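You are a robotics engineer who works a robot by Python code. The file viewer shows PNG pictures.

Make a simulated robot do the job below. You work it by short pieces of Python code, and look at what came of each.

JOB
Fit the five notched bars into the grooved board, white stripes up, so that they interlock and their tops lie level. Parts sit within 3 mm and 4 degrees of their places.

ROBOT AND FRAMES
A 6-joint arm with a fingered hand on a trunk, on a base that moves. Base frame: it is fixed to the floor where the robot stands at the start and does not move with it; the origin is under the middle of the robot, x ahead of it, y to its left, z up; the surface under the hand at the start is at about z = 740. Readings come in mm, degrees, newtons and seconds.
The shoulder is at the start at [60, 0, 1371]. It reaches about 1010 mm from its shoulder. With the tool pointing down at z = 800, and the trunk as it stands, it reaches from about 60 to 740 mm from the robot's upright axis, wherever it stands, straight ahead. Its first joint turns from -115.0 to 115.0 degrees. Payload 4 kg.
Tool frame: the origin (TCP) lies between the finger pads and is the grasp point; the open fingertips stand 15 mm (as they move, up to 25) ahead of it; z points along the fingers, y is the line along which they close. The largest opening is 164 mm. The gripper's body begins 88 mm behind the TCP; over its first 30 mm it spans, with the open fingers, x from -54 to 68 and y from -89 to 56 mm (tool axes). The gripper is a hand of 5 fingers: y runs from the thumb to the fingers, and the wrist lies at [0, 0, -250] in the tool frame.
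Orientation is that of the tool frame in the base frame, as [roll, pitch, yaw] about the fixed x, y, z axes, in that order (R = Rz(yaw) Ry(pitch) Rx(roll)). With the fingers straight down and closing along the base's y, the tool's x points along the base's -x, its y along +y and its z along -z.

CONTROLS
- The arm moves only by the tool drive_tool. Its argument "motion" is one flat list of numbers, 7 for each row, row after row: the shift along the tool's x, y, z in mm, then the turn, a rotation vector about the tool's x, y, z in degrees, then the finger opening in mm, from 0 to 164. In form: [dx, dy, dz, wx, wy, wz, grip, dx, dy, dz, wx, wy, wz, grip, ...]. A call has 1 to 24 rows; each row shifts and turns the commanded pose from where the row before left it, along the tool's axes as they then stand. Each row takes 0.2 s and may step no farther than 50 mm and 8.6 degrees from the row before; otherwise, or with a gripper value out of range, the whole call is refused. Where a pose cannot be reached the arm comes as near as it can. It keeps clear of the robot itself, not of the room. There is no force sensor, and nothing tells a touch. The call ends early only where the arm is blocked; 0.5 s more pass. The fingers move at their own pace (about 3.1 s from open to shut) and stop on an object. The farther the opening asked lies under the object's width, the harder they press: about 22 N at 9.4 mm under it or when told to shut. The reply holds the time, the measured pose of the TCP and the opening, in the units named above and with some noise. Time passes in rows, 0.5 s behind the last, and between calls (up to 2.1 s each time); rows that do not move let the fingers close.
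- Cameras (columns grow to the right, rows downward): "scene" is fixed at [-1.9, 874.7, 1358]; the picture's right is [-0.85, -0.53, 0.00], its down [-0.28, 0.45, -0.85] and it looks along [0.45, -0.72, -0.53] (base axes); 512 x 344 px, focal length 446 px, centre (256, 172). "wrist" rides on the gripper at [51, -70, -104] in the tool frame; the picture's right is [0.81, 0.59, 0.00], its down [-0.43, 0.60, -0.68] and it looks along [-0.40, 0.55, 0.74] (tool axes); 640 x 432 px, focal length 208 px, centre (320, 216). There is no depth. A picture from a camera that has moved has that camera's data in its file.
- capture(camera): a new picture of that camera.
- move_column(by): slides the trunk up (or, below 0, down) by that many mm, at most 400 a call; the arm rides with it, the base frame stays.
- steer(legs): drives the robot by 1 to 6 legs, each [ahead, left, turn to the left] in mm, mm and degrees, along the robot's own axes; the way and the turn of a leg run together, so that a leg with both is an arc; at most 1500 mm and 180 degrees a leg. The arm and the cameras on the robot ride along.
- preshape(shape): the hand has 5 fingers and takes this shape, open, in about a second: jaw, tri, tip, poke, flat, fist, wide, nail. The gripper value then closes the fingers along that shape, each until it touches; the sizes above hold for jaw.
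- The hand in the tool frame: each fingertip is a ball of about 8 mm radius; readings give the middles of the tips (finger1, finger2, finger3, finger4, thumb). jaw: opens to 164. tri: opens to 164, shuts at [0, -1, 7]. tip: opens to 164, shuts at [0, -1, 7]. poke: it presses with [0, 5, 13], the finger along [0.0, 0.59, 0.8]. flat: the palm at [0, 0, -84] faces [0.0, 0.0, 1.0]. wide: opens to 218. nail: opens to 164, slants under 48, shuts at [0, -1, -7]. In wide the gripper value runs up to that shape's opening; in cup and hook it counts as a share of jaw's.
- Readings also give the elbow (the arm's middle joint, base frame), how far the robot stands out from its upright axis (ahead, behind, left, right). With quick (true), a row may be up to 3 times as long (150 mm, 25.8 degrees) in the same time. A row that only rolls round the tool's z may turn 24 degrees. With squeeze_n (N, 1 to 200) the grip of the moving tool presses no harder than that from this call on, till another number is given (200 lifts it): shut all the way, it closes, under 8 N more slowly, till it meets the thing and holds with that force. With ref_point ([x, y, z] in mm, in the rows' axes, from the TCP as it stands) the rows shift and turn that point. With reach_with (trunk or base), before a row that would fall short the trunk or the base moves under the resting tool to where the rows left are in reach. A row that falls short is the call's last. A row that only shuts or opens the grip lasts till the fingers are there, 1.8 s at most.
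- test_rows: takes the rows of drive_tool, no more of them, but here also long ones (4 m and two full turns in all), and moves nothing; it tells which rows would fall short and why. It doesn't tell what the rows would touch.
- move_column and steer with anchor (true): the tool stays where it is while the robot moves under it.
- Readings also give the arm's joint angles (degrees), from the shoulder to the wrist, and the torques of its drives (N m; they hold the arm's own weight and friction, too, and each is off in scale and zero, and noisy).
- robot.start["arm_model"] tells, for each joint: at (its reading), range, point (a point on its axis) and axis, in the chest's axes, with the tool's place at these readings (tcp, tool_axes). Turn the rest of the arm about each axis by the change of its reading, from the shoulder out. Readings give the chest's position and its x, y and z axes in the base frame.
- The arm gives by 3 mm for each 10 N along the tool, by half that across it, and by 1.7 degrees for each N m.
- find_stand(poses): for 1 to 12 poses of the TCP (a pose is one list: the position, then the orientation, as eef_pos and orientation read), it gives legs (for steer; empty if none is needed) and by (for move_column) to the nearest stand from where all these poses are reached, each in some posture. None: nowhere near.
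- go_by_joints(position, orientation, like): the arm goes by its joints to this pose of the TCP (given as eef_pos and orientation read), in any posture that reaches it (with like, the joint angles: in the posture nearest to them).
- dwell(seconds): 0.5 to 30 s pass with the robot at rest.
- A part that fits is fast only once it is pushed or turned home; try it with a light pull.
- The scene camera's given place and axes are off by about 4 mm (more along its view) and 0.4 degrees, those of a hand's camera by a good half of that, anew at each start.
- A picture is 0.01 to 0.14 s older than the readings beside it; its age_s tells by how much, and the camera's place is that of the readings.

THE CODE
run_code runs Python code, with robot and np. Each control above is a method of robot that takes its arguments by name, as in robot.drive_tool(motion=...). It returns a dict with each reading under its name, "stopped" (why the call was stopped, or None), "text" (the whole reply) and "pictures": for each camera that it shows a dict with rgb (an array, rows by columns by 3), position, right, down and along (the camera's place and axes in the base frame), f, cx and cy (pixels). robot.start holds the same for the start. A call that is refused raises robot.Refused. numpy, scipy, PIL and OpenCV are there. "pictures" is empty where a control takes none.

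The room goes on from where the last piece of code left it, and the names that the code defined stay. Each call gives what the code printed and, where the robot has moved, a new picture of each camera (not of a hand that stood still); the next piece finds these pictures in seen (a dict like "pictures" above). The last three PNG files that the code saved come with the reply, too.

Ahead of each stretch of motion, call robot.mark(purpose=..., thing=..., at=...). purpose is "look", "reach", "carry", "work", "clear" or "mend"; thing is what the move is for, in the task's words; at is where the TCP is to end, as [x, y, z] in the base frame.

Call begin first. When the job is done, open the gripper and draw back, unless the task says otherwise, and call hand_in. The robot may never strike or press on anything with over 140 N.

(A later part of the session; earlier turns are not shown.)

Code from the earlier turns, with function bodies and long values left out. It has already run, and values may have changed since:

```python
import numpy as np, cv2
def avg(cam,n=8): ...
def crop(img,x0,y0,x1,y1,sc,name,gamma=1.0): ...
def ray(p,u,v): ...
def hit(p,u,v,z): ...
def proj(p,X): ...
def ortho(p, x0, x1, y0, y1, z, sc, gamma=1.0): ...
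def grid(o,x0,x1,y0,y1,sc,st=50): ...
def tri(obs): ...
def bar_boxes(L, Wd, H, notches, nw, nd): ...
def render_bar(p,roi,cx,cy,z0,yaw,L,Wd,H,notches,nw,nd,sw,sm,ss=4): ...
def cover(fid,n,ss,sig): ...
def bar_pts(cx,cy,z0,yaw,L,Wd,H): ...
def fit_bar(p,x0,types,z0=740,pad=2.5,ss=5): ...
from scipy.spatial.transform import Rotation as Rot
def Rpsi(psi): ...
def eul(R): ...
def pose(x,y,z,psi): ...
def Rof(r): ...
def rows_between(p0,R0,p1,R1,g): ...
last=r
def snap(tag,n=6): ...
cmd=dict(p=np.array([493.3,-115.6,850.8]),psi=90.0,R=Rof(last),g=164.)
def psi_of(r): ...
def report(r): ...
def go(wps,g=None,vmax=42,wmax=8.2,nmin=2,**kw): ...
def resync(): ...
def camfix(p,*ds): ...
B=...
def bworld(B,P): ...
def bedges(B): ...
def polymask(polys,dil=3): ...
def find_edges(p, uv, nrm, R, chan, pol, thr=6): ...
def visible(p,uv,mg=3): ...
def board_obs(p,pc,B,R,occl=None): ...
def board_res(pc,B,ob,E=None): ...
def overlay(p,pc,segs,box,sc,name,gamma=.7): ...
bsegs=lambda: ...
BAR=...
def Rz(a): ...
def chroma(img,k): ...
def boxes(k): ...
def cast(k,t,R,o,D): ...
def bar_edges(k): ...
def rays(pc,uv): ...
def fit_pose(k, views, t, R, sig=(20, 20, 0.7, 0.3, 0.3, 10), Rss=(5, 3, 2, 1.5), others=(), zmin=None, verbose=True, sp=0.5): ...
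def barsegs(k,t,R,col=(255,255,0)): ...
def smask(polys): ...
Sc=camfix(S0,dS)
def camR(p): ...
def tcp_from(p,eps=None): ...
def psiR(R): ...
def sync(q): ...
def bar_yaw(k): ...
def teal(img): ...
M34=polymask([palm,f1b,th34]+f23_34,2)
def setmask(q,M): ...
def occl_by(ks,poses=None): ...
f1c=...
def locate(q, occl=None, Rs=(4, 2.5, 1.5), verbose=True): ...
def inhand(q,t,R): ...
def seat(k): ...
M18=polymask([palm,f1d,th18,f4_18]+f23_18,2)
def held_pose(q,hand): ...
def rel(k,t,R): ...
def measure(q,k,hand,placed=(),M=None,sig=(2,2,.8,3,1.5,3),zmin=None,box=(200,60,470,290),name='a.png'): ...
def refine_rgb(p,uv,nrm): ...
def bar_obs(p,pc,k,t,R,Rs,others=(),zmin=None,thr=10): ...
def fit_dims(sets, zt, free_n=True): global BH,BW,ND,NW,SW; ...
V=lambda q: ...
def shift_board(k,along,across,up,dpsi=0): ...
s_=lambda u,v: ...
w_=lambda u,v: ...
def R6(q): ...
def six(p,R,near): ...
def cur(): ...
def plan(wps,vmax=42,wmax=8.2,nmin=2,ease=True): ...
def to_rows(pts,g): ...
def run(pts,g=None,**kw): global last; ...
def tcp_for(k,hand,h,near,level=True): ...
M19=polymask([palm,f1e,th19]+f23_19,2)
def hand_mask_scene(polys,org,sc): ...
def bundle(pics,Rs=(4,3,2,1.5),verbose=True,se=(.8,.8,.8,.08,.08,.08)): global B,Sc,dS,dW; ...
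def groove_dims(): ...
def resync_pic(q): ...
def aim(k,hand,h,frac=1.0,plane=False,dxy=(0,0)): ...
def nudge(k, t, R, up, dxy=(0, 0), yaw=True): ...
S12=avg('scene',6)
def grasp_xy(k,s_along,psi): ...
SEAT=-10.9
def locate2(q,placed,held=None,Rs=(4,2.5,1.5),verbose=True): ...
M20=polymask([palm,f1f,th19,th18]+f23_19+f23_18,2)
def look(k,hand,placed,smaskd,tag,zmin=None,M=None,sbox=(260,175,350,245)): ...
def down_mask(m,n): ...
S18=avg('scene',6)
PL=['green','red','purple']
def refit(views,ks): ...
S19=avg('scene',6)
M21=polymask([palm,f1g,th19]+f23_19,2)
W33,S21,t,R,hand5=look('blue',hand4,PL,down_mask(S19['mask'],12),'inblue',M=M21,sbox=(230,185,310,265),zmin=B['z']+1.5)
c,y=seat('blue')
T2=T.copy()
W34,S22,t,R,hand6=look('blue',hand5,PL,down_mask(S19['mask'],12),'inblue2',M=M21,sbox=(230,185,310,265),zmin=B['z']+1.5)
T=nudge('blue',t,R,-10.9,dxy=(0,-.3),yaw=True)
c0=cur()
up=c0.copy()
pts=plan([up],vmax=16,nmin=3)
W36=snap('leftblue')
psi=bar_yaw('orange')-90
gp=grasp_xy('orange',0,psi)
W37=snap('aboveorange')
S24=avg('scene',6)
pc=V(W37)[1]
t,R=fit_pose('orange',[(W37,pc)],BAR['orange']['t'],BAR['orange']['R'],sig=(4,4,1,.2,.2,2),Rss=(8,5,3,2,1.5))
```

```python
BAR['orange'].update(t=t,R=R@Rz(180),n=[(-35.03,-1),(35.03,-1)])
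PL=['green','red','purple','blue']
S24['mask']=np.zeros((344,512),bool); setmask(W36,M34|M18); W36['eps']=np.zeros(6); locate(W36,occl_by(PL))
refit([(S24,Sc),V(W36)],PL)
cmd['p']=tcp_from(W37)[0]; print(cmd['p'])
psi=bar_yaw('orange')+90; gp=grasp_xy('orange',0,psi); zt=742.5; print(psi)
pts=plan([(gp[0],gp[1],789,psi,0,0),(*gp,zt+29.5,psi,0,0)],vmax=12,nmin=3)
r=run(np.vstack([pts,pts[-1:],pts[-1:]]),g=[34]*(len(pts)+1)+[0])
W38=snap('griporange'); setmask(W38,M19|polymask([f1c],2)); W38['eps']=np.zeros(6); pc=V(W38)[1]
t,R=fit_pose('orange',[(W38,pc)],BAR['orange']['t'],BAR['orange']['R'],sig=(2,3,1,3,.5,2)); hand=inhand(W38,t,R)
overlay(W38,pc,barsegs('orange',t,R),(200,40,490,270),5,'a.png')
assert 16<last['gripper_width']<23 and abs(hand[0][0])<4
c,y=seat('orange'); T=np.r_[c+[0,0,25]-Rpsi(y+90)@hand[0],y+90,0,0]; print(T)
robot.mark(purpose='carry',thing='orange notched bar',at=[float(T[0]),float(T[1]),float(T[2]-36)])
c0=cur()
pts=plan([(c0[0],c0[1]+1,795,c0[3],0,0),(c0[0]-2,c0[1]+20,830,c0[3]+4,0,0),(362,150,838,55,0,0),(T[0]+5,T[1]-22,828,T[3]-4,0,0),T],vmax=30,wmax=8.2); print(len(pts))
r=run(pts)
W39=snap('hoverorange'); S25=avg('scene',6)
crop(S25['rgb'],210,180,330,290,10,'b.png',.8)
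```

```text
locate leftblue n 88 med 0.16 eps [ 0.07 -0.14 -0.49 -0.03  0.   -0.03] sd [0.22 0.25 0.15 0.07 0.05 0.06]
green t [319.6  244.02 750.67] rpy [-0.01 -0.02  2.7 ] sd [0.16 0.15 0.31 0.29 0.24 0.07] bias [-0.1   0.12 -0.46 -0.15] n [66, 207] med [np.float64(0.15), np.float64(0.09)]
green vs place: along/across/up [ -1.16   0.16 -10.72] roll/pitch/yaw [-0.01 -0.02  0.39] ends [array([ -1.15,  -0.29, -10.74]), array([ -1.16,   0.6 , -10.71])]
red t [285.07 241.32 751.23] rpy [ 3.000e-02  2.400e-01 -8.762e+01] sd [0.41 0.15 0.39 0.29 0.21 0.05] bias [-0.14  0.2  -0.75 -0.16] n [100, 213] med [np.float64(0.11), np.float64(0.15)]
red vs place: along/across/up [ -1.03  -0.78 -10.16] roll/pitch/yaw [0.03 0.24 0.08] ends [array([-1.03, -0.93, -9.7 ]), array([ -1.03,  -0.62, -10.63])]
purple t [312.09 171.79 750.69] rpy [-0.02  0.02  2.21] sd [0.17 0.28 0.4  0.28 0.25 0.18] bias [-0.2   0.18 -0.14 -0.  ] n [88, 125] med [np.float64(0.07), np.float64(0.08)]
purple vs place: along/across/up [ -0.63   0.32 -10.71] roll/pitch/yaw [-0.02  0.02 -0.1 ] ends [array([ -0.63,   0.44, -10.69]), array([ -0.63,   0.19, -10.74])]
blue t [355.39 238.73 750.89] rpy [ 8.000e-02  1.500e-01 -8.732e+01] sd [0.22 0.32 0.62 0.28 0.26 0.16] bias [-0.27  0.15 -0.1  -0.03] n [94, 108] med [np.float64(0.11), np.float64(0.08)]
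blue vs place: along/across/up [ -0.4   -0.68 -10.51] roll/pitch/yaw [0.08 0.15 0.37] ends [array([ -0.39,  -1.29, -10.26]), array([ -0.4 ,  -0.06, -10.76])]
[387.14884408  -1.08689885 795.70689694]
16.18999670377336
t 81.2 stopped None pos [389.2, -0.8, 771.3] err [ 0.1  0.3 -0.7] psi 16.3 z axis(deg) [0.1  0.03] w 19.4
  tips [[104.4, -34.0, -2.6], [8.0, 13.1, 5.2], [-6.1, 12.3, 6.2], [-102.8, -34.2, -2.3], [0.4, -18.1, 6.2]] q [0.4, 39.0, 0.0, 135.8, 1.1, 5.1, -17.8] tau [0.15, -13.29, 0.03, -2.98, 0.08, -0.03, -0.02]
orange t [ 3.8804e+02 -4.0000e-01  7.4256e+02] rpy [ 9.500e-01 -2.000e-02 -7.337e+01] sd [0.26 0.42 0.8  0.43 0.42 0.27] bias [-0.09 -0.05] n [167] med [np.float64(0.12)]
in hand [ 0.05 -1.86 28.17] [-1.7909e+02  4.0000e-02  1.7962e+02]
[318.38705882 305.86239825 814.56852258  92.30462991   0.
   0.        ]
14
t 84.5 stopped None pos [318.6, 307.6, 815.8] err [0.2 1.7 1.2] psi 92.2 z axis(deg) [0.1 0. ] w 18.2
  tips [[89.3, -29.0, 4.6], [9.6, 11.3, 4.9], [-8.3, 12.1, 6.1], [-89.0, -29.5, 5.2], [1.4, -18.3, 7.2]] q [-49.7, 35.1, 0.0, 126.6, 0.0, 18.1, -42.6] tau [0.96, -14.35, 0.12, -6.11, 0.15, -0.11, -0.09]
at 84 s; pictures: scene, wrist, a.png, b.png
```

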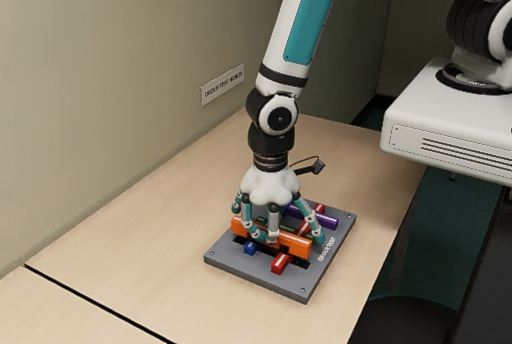

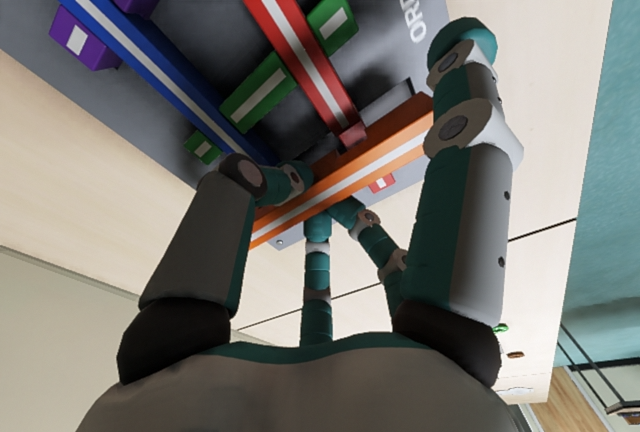

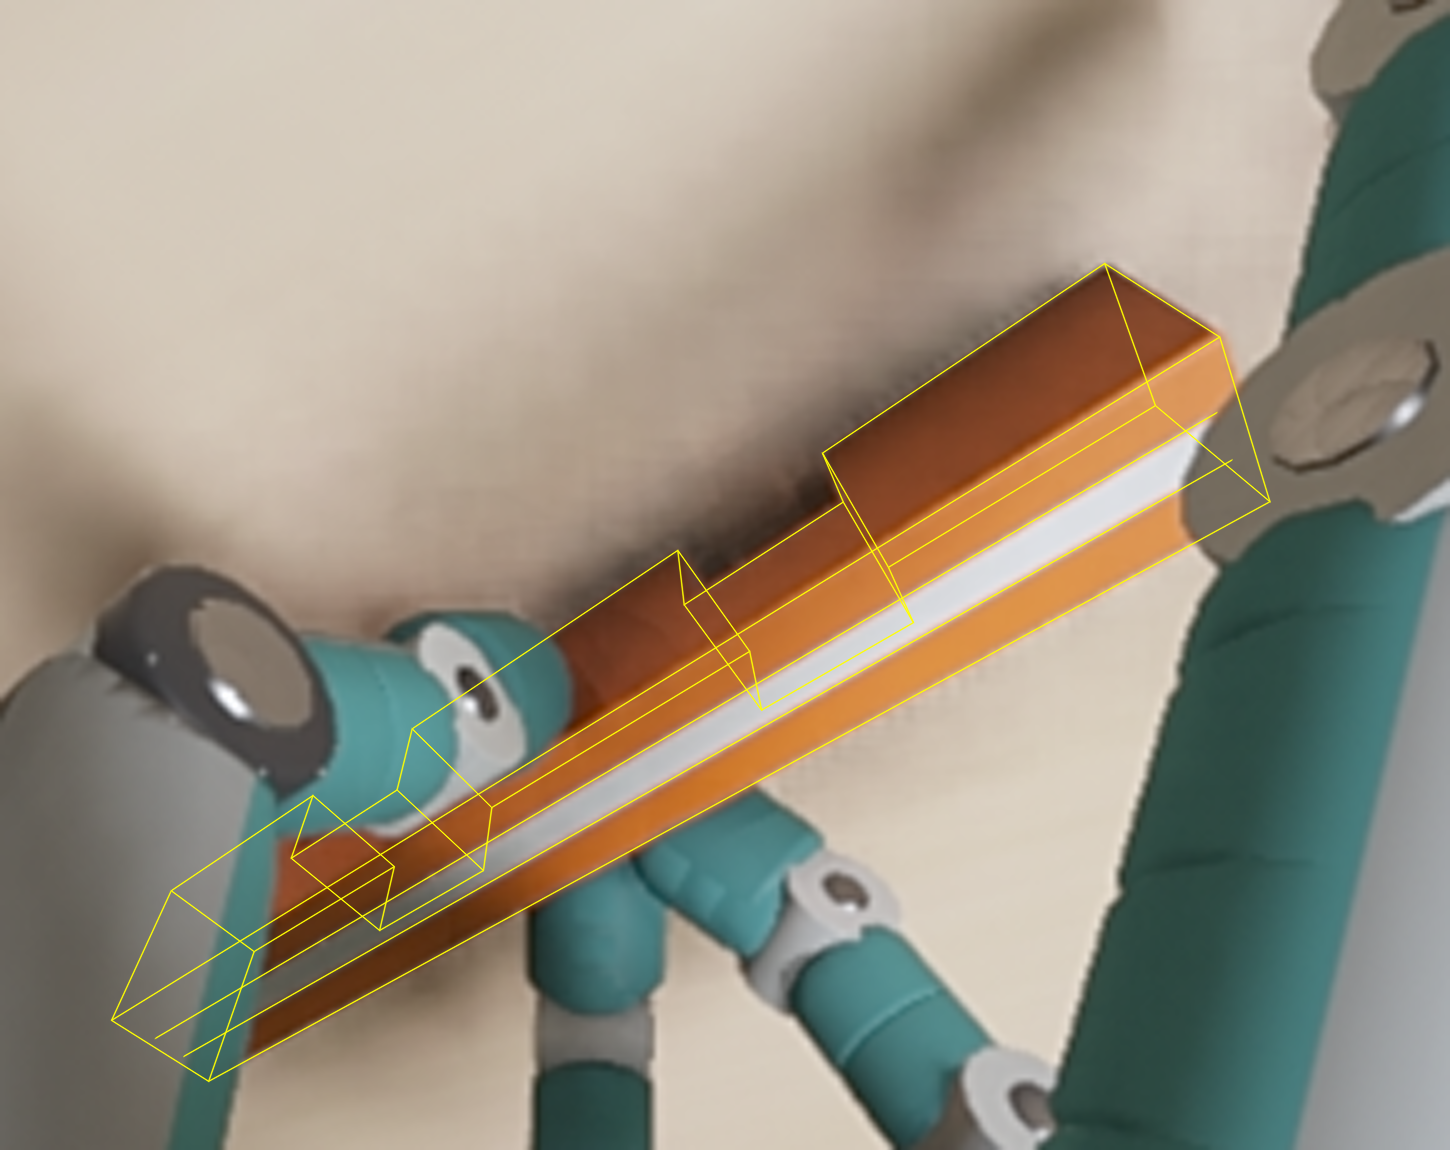

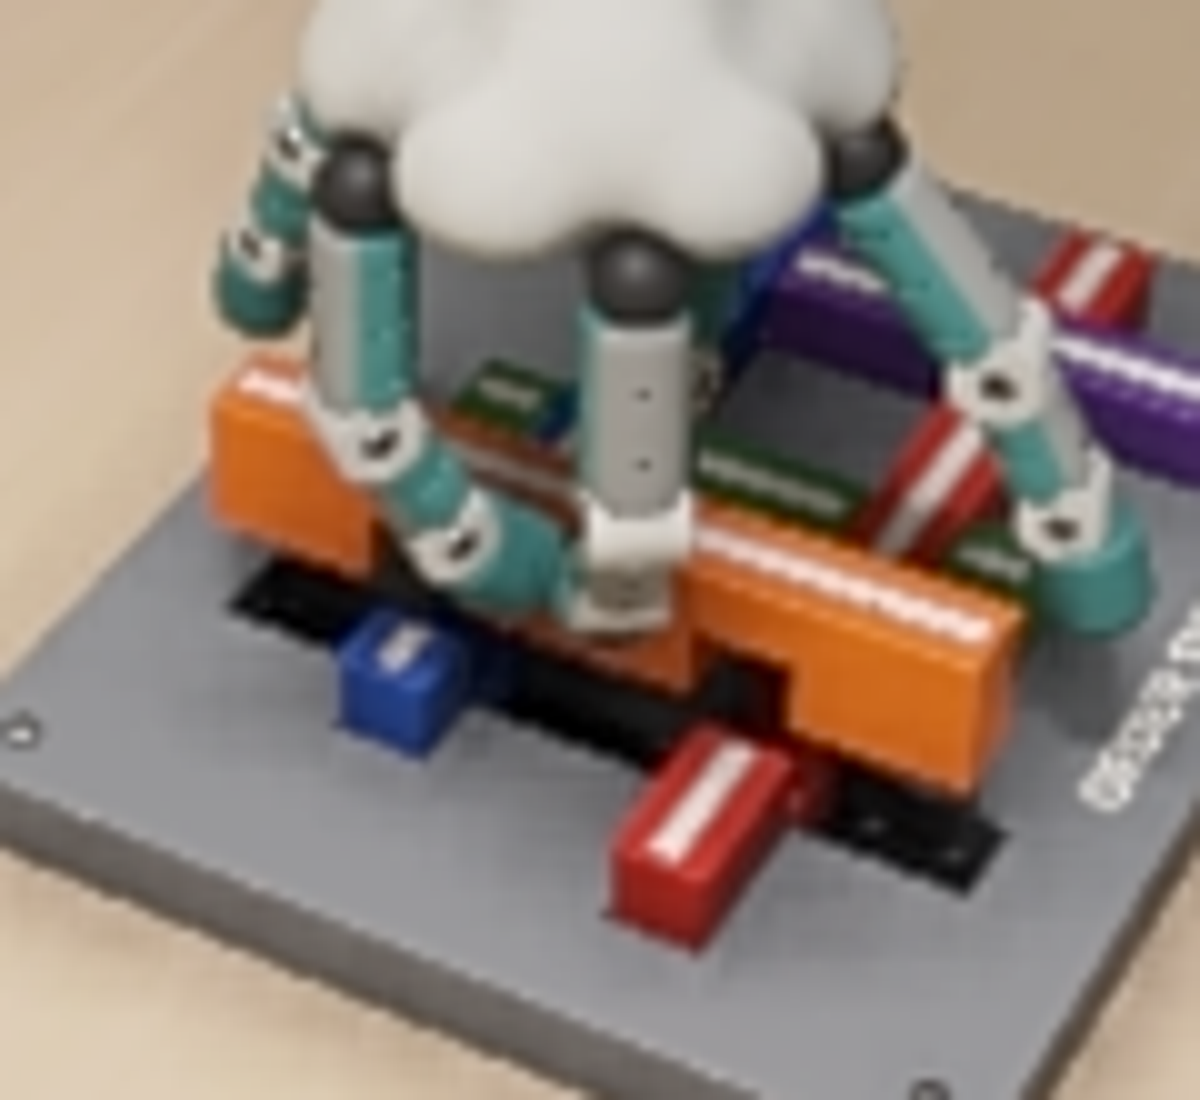

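```python
print('scene only');
for S_,ks in((S12,['green','red']),(S18,['green','red','purple']),(S24,PL)):
    for k_ in ks:
        c,y=seat(k_); a_,b_=fit_pose(k_,[(S_,Sc)],c+[0,0,SEAT],Rz(y),sig=(1.5,1.5,.05,.05,.05,.7),Rss=(2.5,2,1.5),others=[j for j in ks if j!=k_],zmin=B['z']+1.5,verbose=False); rel(k_,a_,b_)
        if S_ is S24: BAR[k_].update(t=(a_+np.r_[BAR[k_]['t'][:2],a_[2]])/2,R=Rot.from_matrix([b_,BAR[k_]['R']]).mean().as_matrix())
    print()
setmask(W39,M20); W39['eps']=np.zeros(6)
pc=locate2(W39,PL,('orange',*held_pose(W39,hand)))
S25['mask']=hand_mask_scene([[(210,300),(290,0),(900,0),(920,150),(1060,300),(1160,540),(1150,630),(1030,640),(1010,540),(940,400),(820,220),(730,300),(700,520),(690,640),(560,650),(480,620),(400,570),(370,500),(295,410),(300,340)]],(210,180),10)
t,R=fit_pose('orange',[V(W39)],*held_pose(W39,hand),sig=(2,2,1,3,3,2),Rss=(6,4,2,1.5)); rel('orange',t,R); inhand(W39,t,R)
t,R=fit_pose('orange',[V(W39),(S25,Sc)],t,R,sig=(2,2,1.5,3,3,2),Rss=(2.5,2,1.5),others=PL); rel('orange',t,R); hand2=inhand(W39,t,R)
overlay(W39,pc,barsegs('orange',t,R)+[(a,b,(0,255,255)) for a,b in bsegs()]+sum([barsegs(k_,BAR[k_]['t'],BAR[k_]['R'],(0,255,0)) for k_ in PL],[]),(120,0,460,270),4,'a.png')
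overlay(S25,Sc,barsegs('orange',t,R),(225,205,320,275),12,'b.png')
```

```text
scene only
green vs place: along/across/up [ -0.12   0.2  -10.9 ] roll/pitch/yaw [-0.   -0.   -0.11] ends [array([ -0.12,   0.32, -10.9 ]), array([ -0.12,   0.08, -10.9 ])]
red vs place: along/across/up [  0.81   0.37 -10.9 ] roll/pitch/yaw [0.   0.   0.09] ends [array([  0.81,   0.2 , -10.9 ]), array([  0.81,   0.53, -10.9 ])]

green vs place: along/across/up [ -0.47   0.1  -10.9 ] roll/pitch/yaw [-0.   -0.   -0.07] ends [array([ -0.47,   0.18, -10.9 ]), array([ -0.47,   0.02, -10.9 ])]
red vs place: along/across/up [  0.8   -0.46 -10.9 ] roll/pitch/yaw [0.   0.   0.08] ends [array([  0.8 ,  -0.62, -10.9 ]), array([  0.8,  -0.3, -10.9])]
purple vs place: along/across/up [ -0.6  -0.3 -10.9] roll/pitch/yaw [-0.   -0.   -0.05] ends [array([ -0.6 ,  -0.24, -10.9 ]), array([ -0.6 ,  -0.37, -10.9 ])]

green vs place: along/across/up [-1.12e+00  1.00e-02 -1.09e+01] roll/pitch/yaw [-0.   -0.    0.06] ends [array([ -1.12,  -0.05, -10.9 ]), array([ -1.12,   0.08, -10.9 ])]
red vs place: along/across/up [  0.58  -0.46 -10.9 ] roll/pitch/yaw [0.   0.   0.09] ends [array([  0.58,  -0.62, -10.9 ]), array([  0.58,  -0.3 , -10.9 ])]
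purple vs place: along/across/up [ -0.7  -0.  -10.9] roll/pitch/yaw [-0.  -0.  -0.1] ends [array([ -0.7 ,   0.13, -10.9 ]), array([ -0.7 ,  -0.14, -10.9 ])]
blue vs place: along/across/up [  0.53  -0.17 -10.9 ] roll/pitch/yaw [0.   0.   0.27] ends [array([  0.53,  -0.61, -10.89]), array([  0.53,   0.27, -10.9 ])]

locate hoverorange [(37, np.float64(0.05)), (578, np.float64(0.32))] eps [-0.68  0.6   1.24  0.01 -0.02 -0.12] sd [0.14 0.16 0.12 0.06 0.04 0.04]
orange t [319.37 304.78 788.07] rpy [1.27 0.22 2.99] sd [0.17 0.45 0.8  0.37 0.58 0.35] bias [ 0.01 -0.17] n [177] med [np.float64(0.11)]
orange vs place: along/across/up [ 1.    0.74 26.67] roll/pitch/yaw [1.27 0.22 0.68] ends [array([ 1.  , -0.23, 26.99]), array([ 0.99,  1.71, 26.36])]
in hand [ 0.24 -2.8  28.19] [-178.71   -0.34  179.4 ]
orange t [319.23 305.34 786.88] rpy [0.91 0.15 2.94] sd [0.13 0.17 0.19 0.31 0.2  0.12] bias [-0.16 -0.12 -0.26  0.1 ] n [181, 97] med [np.float64(0.14), np.float64(0.14)]
orange vs place: along/across/up [ 0.88  1.3  25.48] roll/pitch/yaw [0.91 0.15 0.64] ends [array([ 0.89,  0.4 , 25.7 ]), array([ 0.88,  2.21, 25.27])]
in hand [ 0.36 -2.24 29.38] [-179.06   -0.27  179.44]
at 84 s; pictures: a.png, b.png
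```

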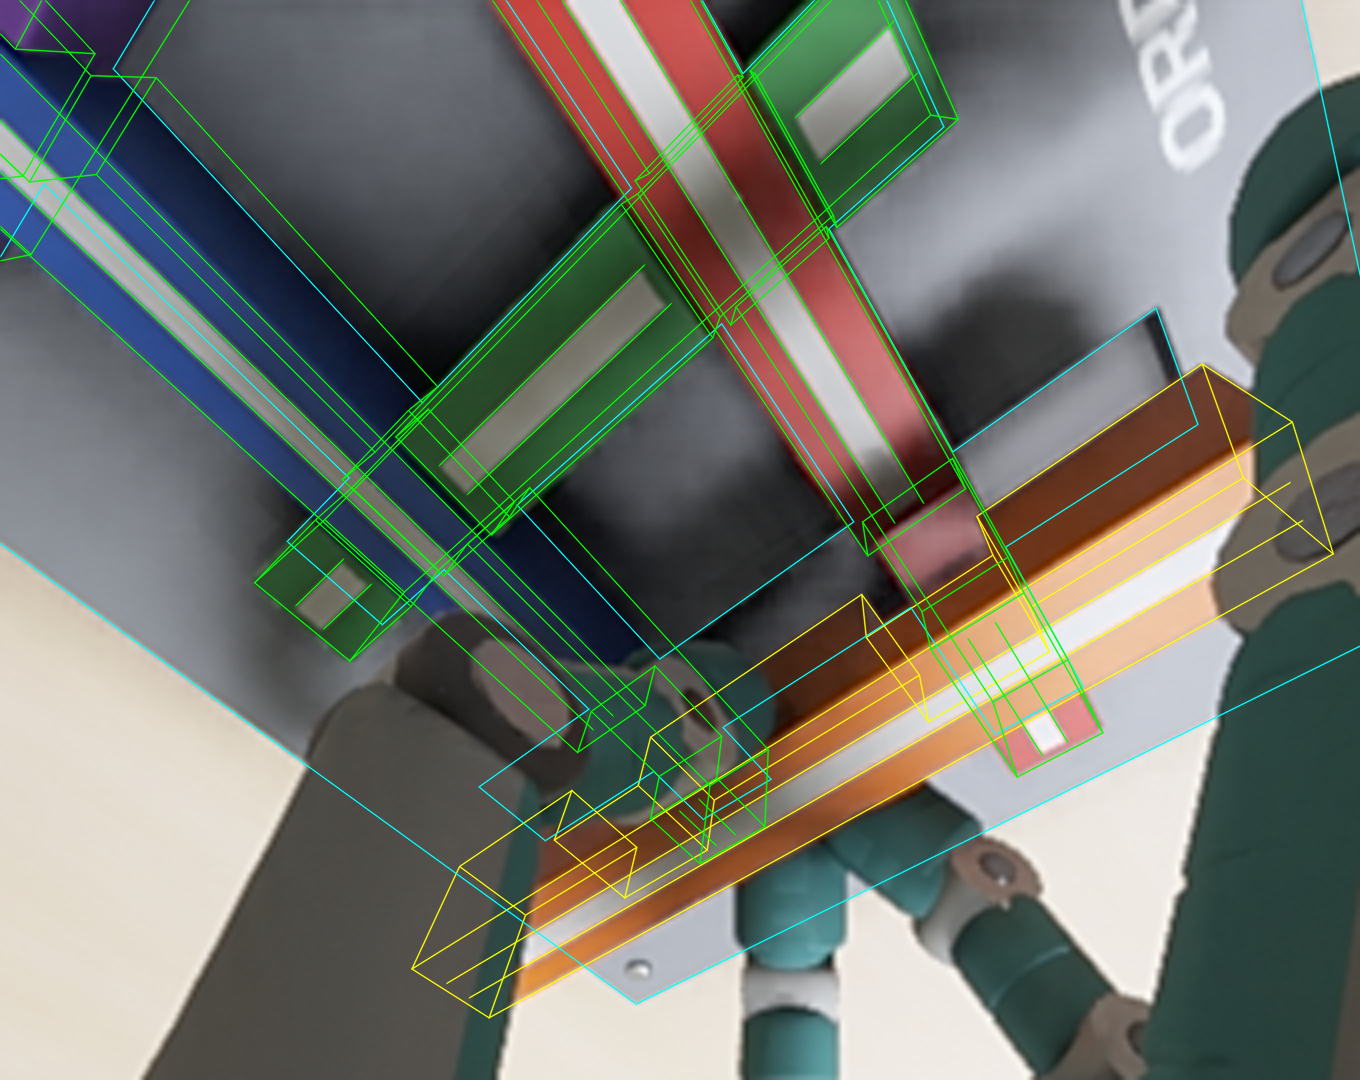

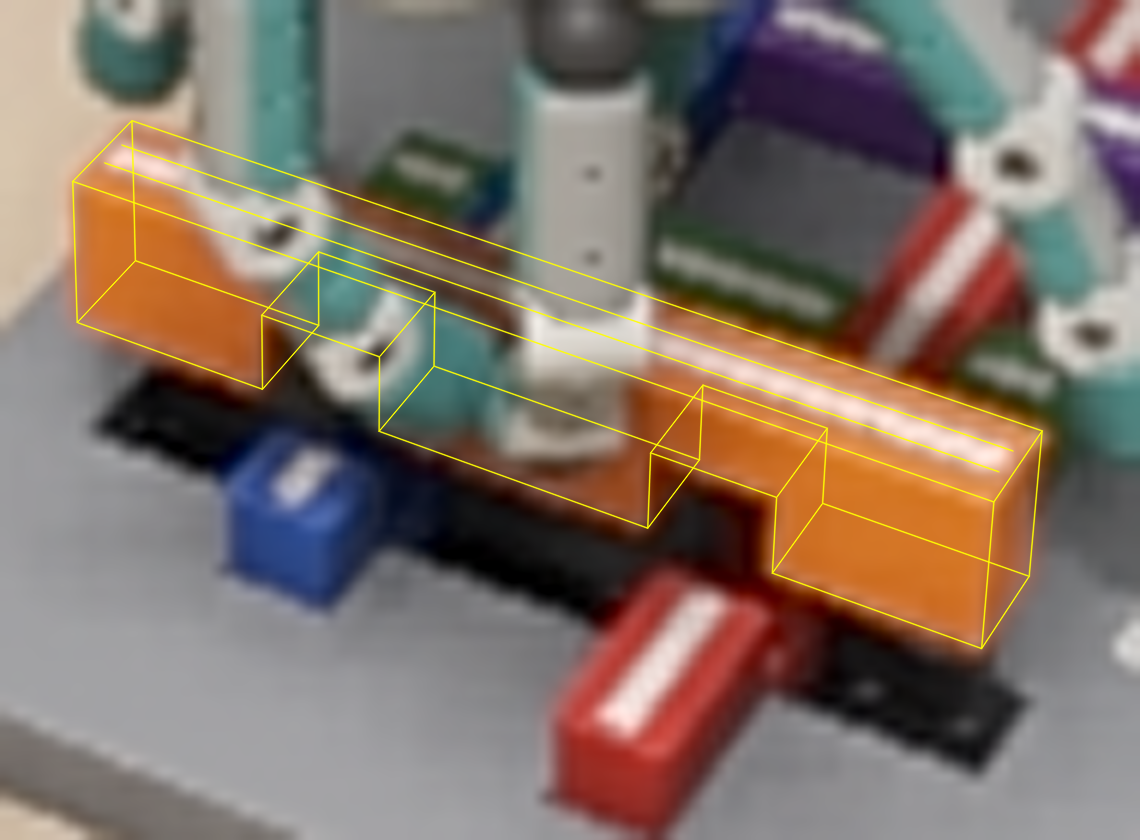

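```python
resync_pic(W39)
T=nudge('orange',t,R,5.5,dxy=(-.3,-.1)); T1=T.copy(); T1[2]+=15
r=go([T1,T],vmax=6)
W40,S26,t,R,hand3=look('orange',hand2,PL,down_mask(S25['mask'],9),'hoverorange2',sbox=(225,212,320,282))
rel('orange',*held_pose(W40,hand2))
```

```text
seen pose [ 3.1944e+02  3.0760e+02  8.1627e+02  9.2390e+01  3.0000e-02 -1.2000e-01] commanded [319.44 307.6  816.27  92.3    0.     0.  ]
nudge [ -1.1   -1.45 -19.98  -0.64   0.     0.  ]
t 86.0 stopped None pos [316.6, 303.7, 796.3] err [-1.7 -2.4  0. ] psi 91.8 z axis(deg) [-0.1  0.1] w 18.3
  tips [[89.3, -29.0, 4.6], [9.6, 11.3, 4.9], [-8.3, 12.1, 6.1], [-89.0, -29.5, 5.2], [1.4, -18.3, 7.2]] q [-49.6, 38.3, 0.0, 126.0, 0.2, 15.6, -42.3] tau [0.21, -14.62, 0.14, -5.92, -0.02, -0.06, 0.0]
locate hoverorange2 [(26, np.float64(0.04)), (619, np.float64(0.34))] eps [ 1.09 -0.51  0.21  0.06  0.06 -0.1 ] sd [0.12 0.14 0.1  0.06 0.04 0.04]
orange t [318.16 302.54 766.76] rpy [ 0.44 -0.06  1.52] sd [0.16 0.2  0.22 0.34 0.23 0.15] bias [-0.17 -0.1  -0.37  0.09] n [147, 82] med [np.float64(0.13), np.float64(0.15)]
orange vs place: along/across/up [-0.3  -1.45  5.36] roll/pitch/yaw [ 0.44 -0.06 -0.78] ends [array([-0.29, -0.34,  5.27]), array([-0.31, -2.56,  5.46])]
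in hand [ 0.23 -2.62 29.46] [-1.7954e+02  2.0000e-02 -1.7970e+02]
seen pose [ 3.1829e+02  3.0517e+02  7.9622e+02  9.1820e+01  1.0000e-02 -4.0000e-02] commanded [318.29 305.17 796.22  91.66   0.     0.  ]
orange vs place: along/across/up [-0.42 -1.07  5.44] roll/pitch/yaw [0.92 0.22 0.07] ends [array([-0.42, -1.17,  5.76]), array([-0.42, -0.96,  5.12])]
at 86 s; pictures: scene, wrist, a.png, b.png
```

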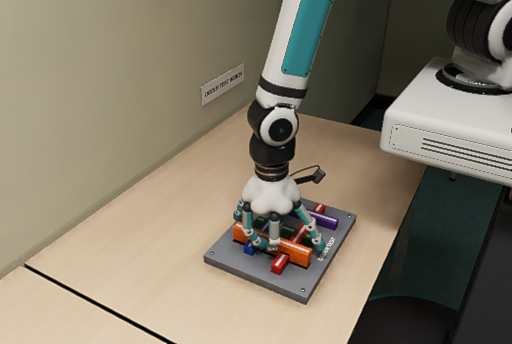

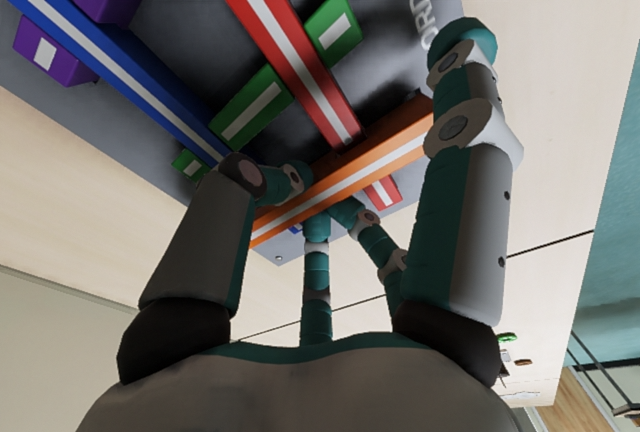

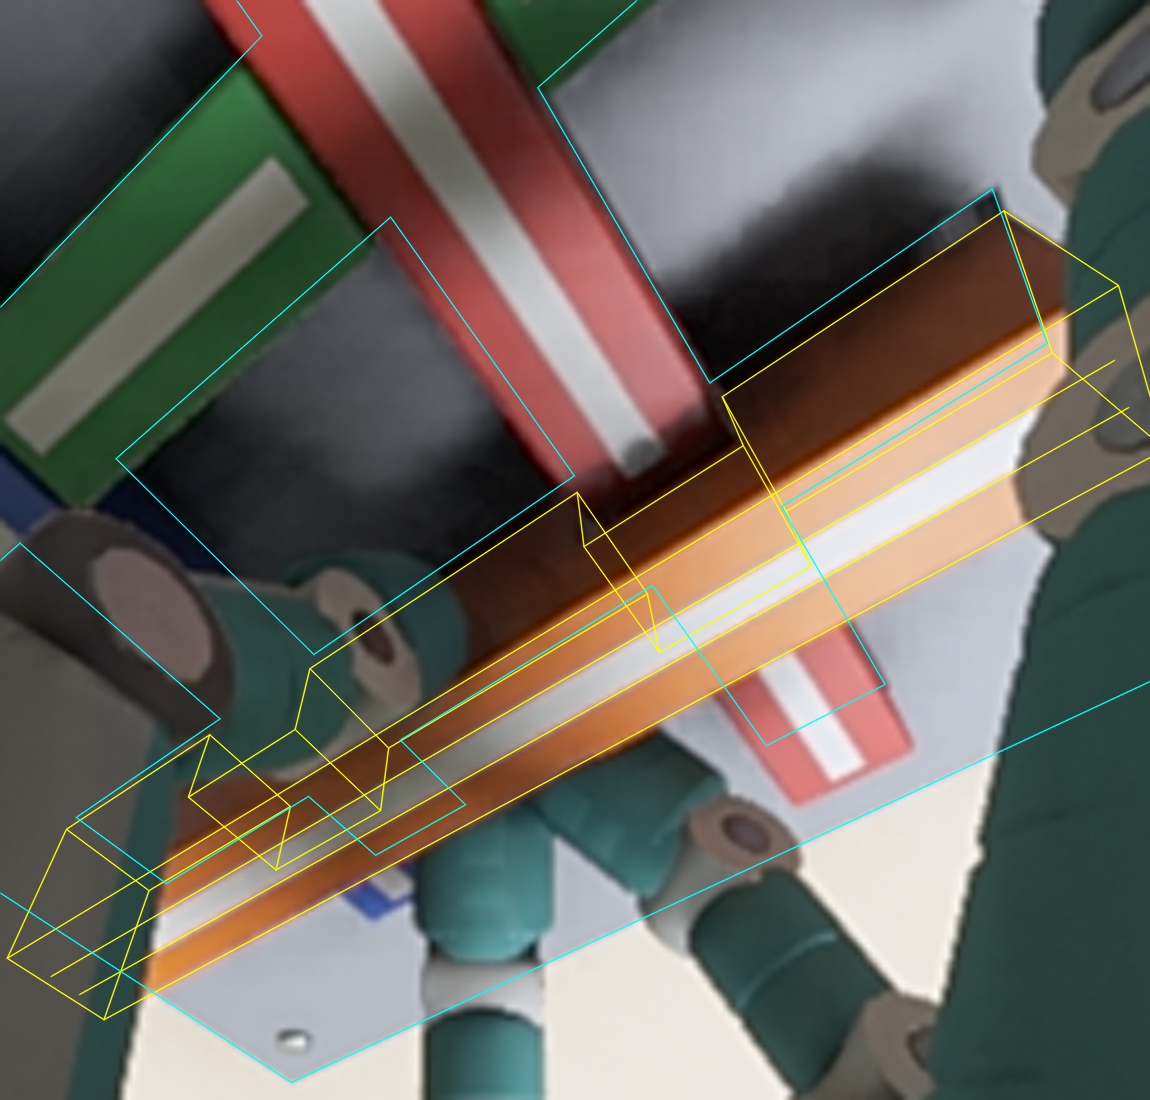

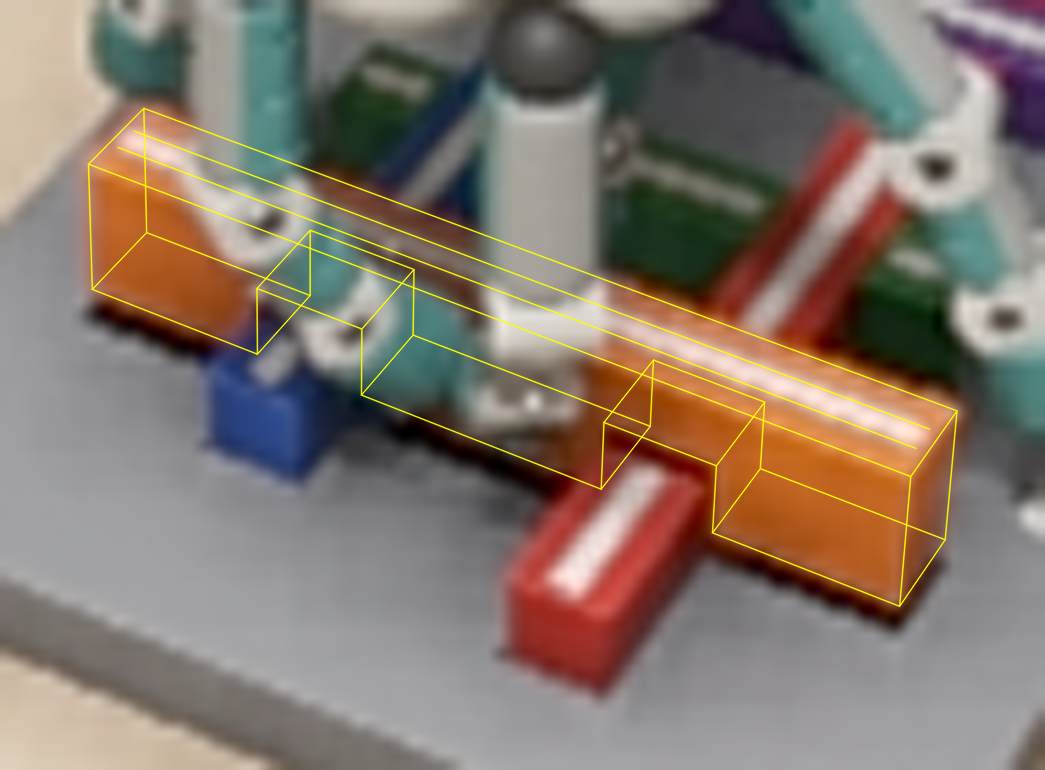

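```python
def stripe_offsets(q,k,h):
    pc=V(q)[1]; t,R=held_pose(q,h); o=bar_obs(q,pc,k,t,R,2.5,PL); r=((proj(pc,t+o[:,:3]@R.T)-o[:,3:5])*o[:,5:7]).sum(1)
    for ei in np.unique(o[:,8]):
        m=o[:,8]==ei
        if m.sum()>8:
            cf=np.polyfit(o[m,0],r[m],1) if np.ptp(o[m,0])>5 else [0,r[m].mean()]
            print('  edge',bar_edges(k)[int(ei)][0][1:],'x',o[m,0].min().round(),o[m,0].max().round(),'off',np.polyval(cf,[o[m,0].min(),o[m,0].max()]).round(2))
for q in(W38,W39,W40): print(q['tag']); stripe_offsets(q,'orange',hand2)
for h_ in(hand2,hand3):
    t1,R1=fit_pose('orange',[V(W40)],*held_pose(W40,h_),sig=(1,1,.3,.5,.3,1.5),Rss=(2.5,2,1.5),others=PL); rel('orange',t1,R1)
    t1,R1=fit_pose('orange',[(S26,Sc)],*held_pose(W40,h_),sig=(1,1,.3,.3,.2,1.5),Rss=(2.5,2,1.5),others=PL); rel('orange',t1,R1)
```

```text
griporange
  edge (np.float64(9.386764740467417), np.float64(29.36212294076741)) x -57.0 64.0 off [1.84 1.3 ]
  edge (np.float64(-9.386764740467417), 0) x -23.0 -5.0 off [-1.29 -1.13]
  edge (np.float64(-9.386764740467417), np.float64(15.416668968558723)) x -45.0 -28.0 off [-0.82 -0.79]
  edge (np.float64(-9.386764740467417), 0) x -80.0 -47.0 off [-1.72 -1.27]
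  edge (np.float64(-2.7509079075415586), np.float64(29.46212294076741)) x -62.0 46.0 off [2.03 1.49]
  edge (np.float64(2.7509079075415586), np.float64(29.46212294076741)) x -56.0 56.0 off [-1.76 -1.41]
hoverorange
  edge (np.float64(9.386764740467417), np.float64(29.36212294076741)) x -67.0 64.0 off [ 0.31 -0.2 ]
  edge (np.float64(-9.386764740467417), 0) x -23.0 -5.0 off [0.06 0.08]
  edge (np.float64(-9.386764740467417), np.float64(15.416668968558723)) x -45.0 -28.0 off [0.64 0.98]
  edge (np.float64(-9.386764740467417), 0) x -80.0 -47.0 off [0.2  0.01]
  edge (np.float64(-2.7509079075415586), np.float64(29.46212294076741)) x -69.0 46.0 off [0.31 0.15]
  edge (np.float64(2.7509079075415586), np.float64(29.46212294076741)) x -65.0 53.0 off [ 0.29 -0.19]
hoverorange2
  edge (np.float64(9.386764740467417), np.float64(29.36212294076741)) x -67.0 64.0 off [ 1.03 -1.23]
  edge (np.float64(-9.386764740467417), np.float64(15.416668968558723)) x -45.0 -28.0 off [0.36 0.47]
  edge (np.float64(-9.386764740467417), 0) x -80.0 -55.0 off [-0.93 -0.27]
  edge (np.float64(-2.7509079075415586), np.float64(29.46212294076741)) x -69.0 46.0 off [ 1.23 -0.84]
  edge (np.float64(2.7509079075415586), np.float64(29.46212294076741)) x -65.0 53.0 off [-0.53  0.82]
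orange t [318.25 302.58 766.88] rpy [0.66 0.29 1.75] sd [0.18 0.22 0.29 0.32 0.28 0.2 ] bias [-0.14 -0.11] n [143] med [np.float64(0.13)]
orange vs place: along/across/up [-0.21 -1.42  5.48] roll/pitch/yaw [ 0.66  0.29 -0.55] ends [array([-0.21, -0.63,  5.88]), array([-0.22, -2.2 ,  5.07])]
orange t [317.74 302.83 766.84] rpy [0.96 0.23 1.22] sd [0.49 0.45 0.29 0.3  0.19 0.42] bias [-0.36  0.09] n [81] med [np.float64(0.12)]
orange vs place: along/across/up [-0.72 -1.14  5.44] roll/pitch/yaw [ 0.96  0.23 -1.08] ends [array([-0.7 ,  0.39,  5.77]), array([-0.73, -2.68,  5.12])]
orange t [318.21 302.47 766.81] rpy [ 0.35 -0.04  1.53] sd [0.18 0.21 0.29 0.31 0.28 0.2 ] bias [-0.15 -0.09] n [148] med [np.float64(0.12)]
orange vs place: along/across/up [-0.26 -1.52  5.41] roll/pitch/yaw [ 0.35 -0.04 -0.78] ends [array([-0.25, -0.42,  5.36]), array([-0.27, -2.63,  5.47])]
orange t [317.89 302.49 766.76] rpy [ 0.49 -0.05  1.41] sd [0.49 0.44 0.29 0.3  0.19 0.41] bias [-0.38  0.09] n [82] med [np.float64(0.15)]
orange vs place: along/across/up [-0.58 -1.48  5.36] roll/pitch/yaw [ 0.49 -0.05 -0.9 ] ends [array([-0.57, -0.21,  5.29]), array([-0.59, -2.75,  5.44])]
at 86 s; pictures: none, as the robot has not moved
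```

```python
T=nudge('orange',t,R,4.2,dxy=(-.3,-.1))
r=go([T],vmax=1.2,wmax=.5)
W41,S27,t,R,hand4=look('orange',hand3,PL,down_mask(S25['mask'],10),'hoverorange3',sbox=(225,212,320,282))
```

```text
nudge [-0.09  1.35 -1.16  0.78  0.    0.  ]
t 86.9 stopped None pos [317.7, 305.7, 793.9] err [-0.5 -0.8 -1.2] psi 92.4 z axis(deg) [ 0.  -0.1] w 18.3
  tips [[89.3, -29.0, 4.6], [9.6, 11.3, 4.9], [-8.9, 11.7, 7.1], [-89.0, -29.5, 5.2], [-0.4, -18.0, 5.7]] q [-49.7, 38.6, 0.0, 125.7, 0.1, 15.7, -42.7] tau [-0.02, -14.93, 0.16, -5.69, 0.03, 0.04, 0.01]
locate hoverorange3 [(27, np.float64(0.03)), (624, np.float64(0.35))] eps [-0.32  0.44 -0.07  0.    0.03 -0.13] sd [0.12 0.14 0.1  0.05 0.04 0.04]
orange t [318.49 303.83 765.22] rpy [0.33 0.3  2.4 ] sd [0.17 0.24 0.26 0.38 0.29 0.19] bias [-0.23 -0.09 -0.55  0.09] n [142, 77] med [np.float64(0.13), np.float64(0.3)]
orange vs place: along/across/up [ 0.08 -0.17  3.82] roll/pitch/yaw [0.33 0.3  0.09] ends [array([ 0.08, -0.3 ,  4.24]), array([ 0.08, -0.04,  3.4 ])]
in hand [ 0.38 -2.4  29.75] [-179.54   -0.26  179.94]
seen pose [3.1879e+02 3.0631e+02 7.9496e+02 9.2330e+01 1.3000e-01 3.0000e-02] commanded [318.79 306.31 794.96  92.45   0.     0.  ]
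at 87 s; pictures: scene, wrist, a.png, b.png
```

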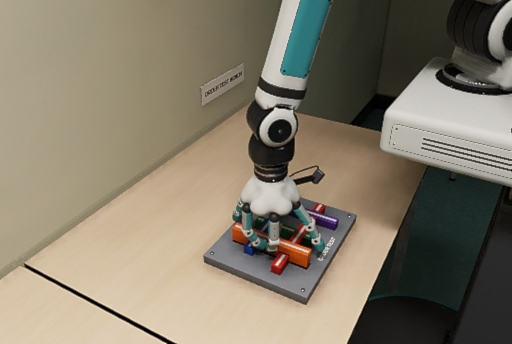

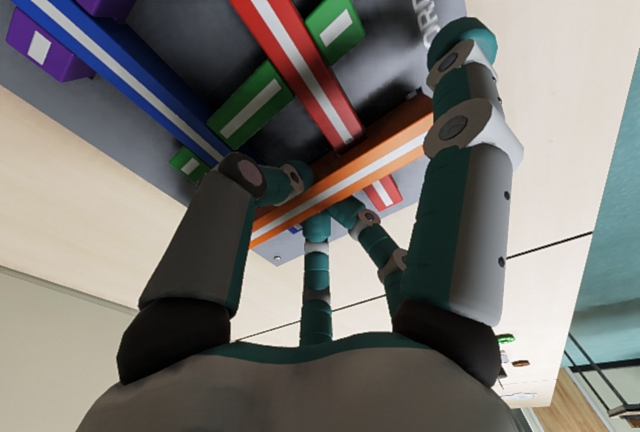

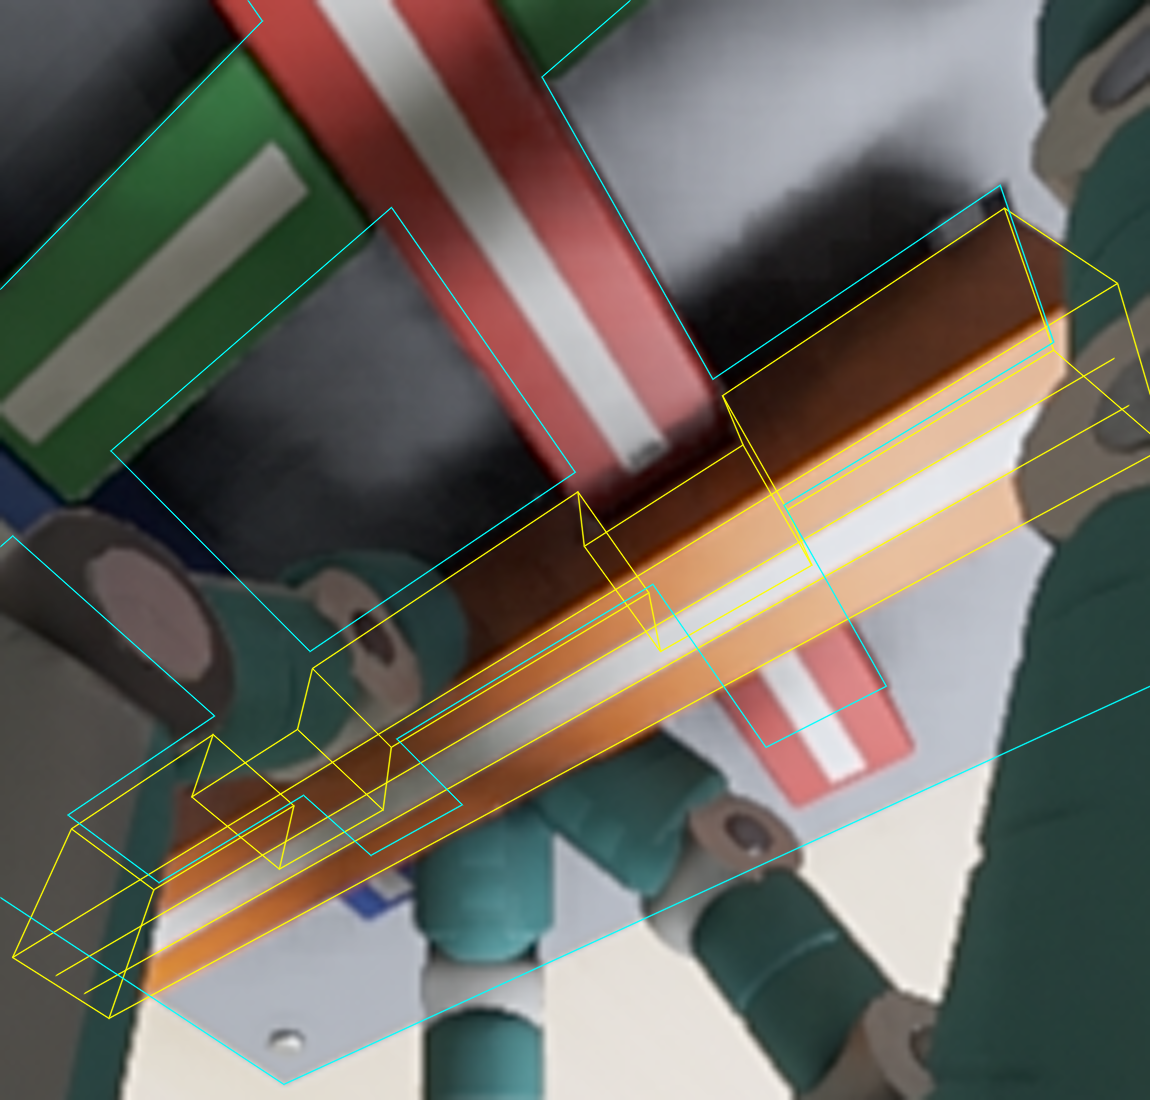

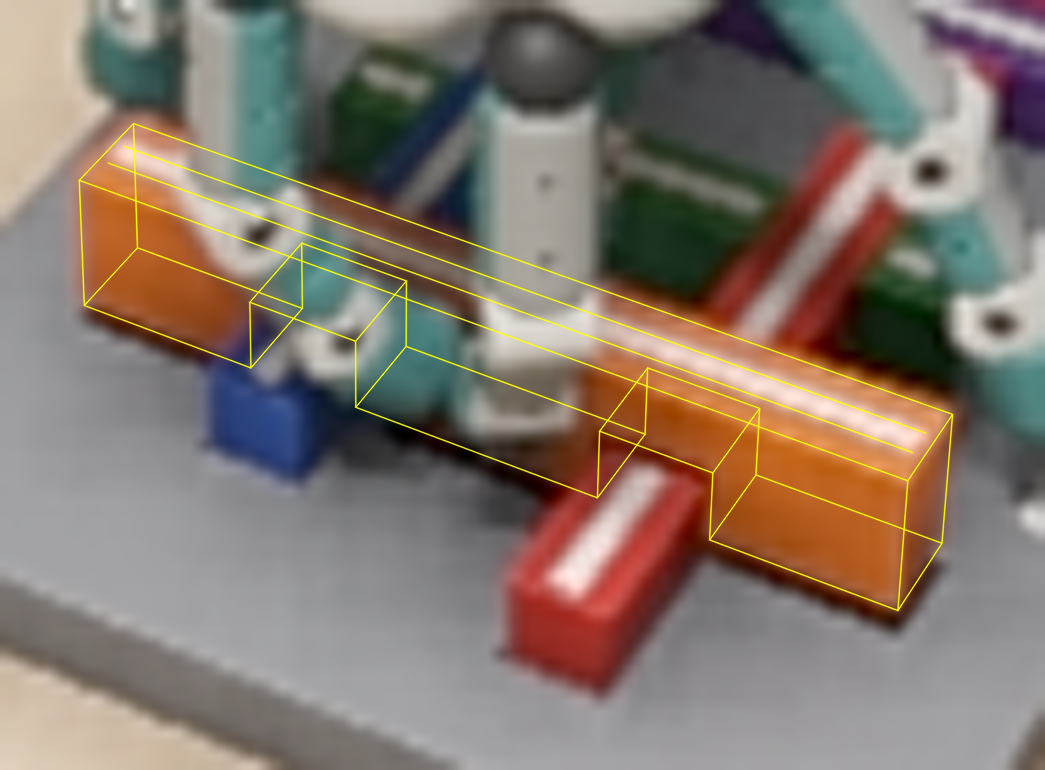

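```python
T=nudge('orange',t,R,-4.0,dxy=(-.25,-.1),yaw=False)
r=go([T],vmax=3)
W42,S28,t,R,hand5=look('orange',hand4,PL,down_mask(S25['mask'],14),'inorange',sbox=(225,212,320,282),zmin=B['z']+1.5)
```

```text
nudge [-0.33  0.06 -7.82  0.    0.    0.  ]
t 88.0 stopped None pos [317.1, 305.5, 786.3] err [-1.4 -0.9 -0.8] psi 92.4 z axis(deg) [ 0.  -0.1] w 18.5
  tips [[89.3, -29.0, 4.6], [8.7, 11.8, 6.2], [-8.9, 11.7, 7.1], [-89.0, -29.5, 5.2], [-0.4, -18.0, 5.7]] q [-49.9, 39.8, 0.0, 125.2, 0.1, 14.9, -42.6] tau [-0.07, -14.75, 0.45, -5.93, 0.03, -0.19, 0.02]
locate inorange [(30, np.float64(0.06)), (604, np.float64(0.37))] eps [ 0.24 -1.04 -1.18  0.09 -0.07 -0.03] sd [0.11 0.13 0.09 0.05 0.04 0.03]
orange t [317.58 304.01 758.21] rpy [0.03 0.47 2.45] sd [0.24 0.43 0.33 0.78 0.36 0.24] bias [-0.02 -0.11 -0.11  0.06] n [111, 55] med [np.float64(0.09), np.float64(0.09)]
orange vs place: along/across/up [-0.82  0.04 -3.19] roll/pitch/yaw [0.03 0.47 0.14] ends [array([-0.82, -0.16, -2.52]), array([-0.82,  0.25, -3.86])]
in hand [ 0.34 -2.8  29.18] [-179.78   -0.41  179.82]
seen pose [3.1784e+02 3.0692e+02 7.8738e+02 9.2270e+01 1.9000e-01 6.0000e-02] commanded [317.84 306.92 787.38  92.45   0.     0.  ]
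at 88 s; pictures: scene, wrist, a.png, b.png
```

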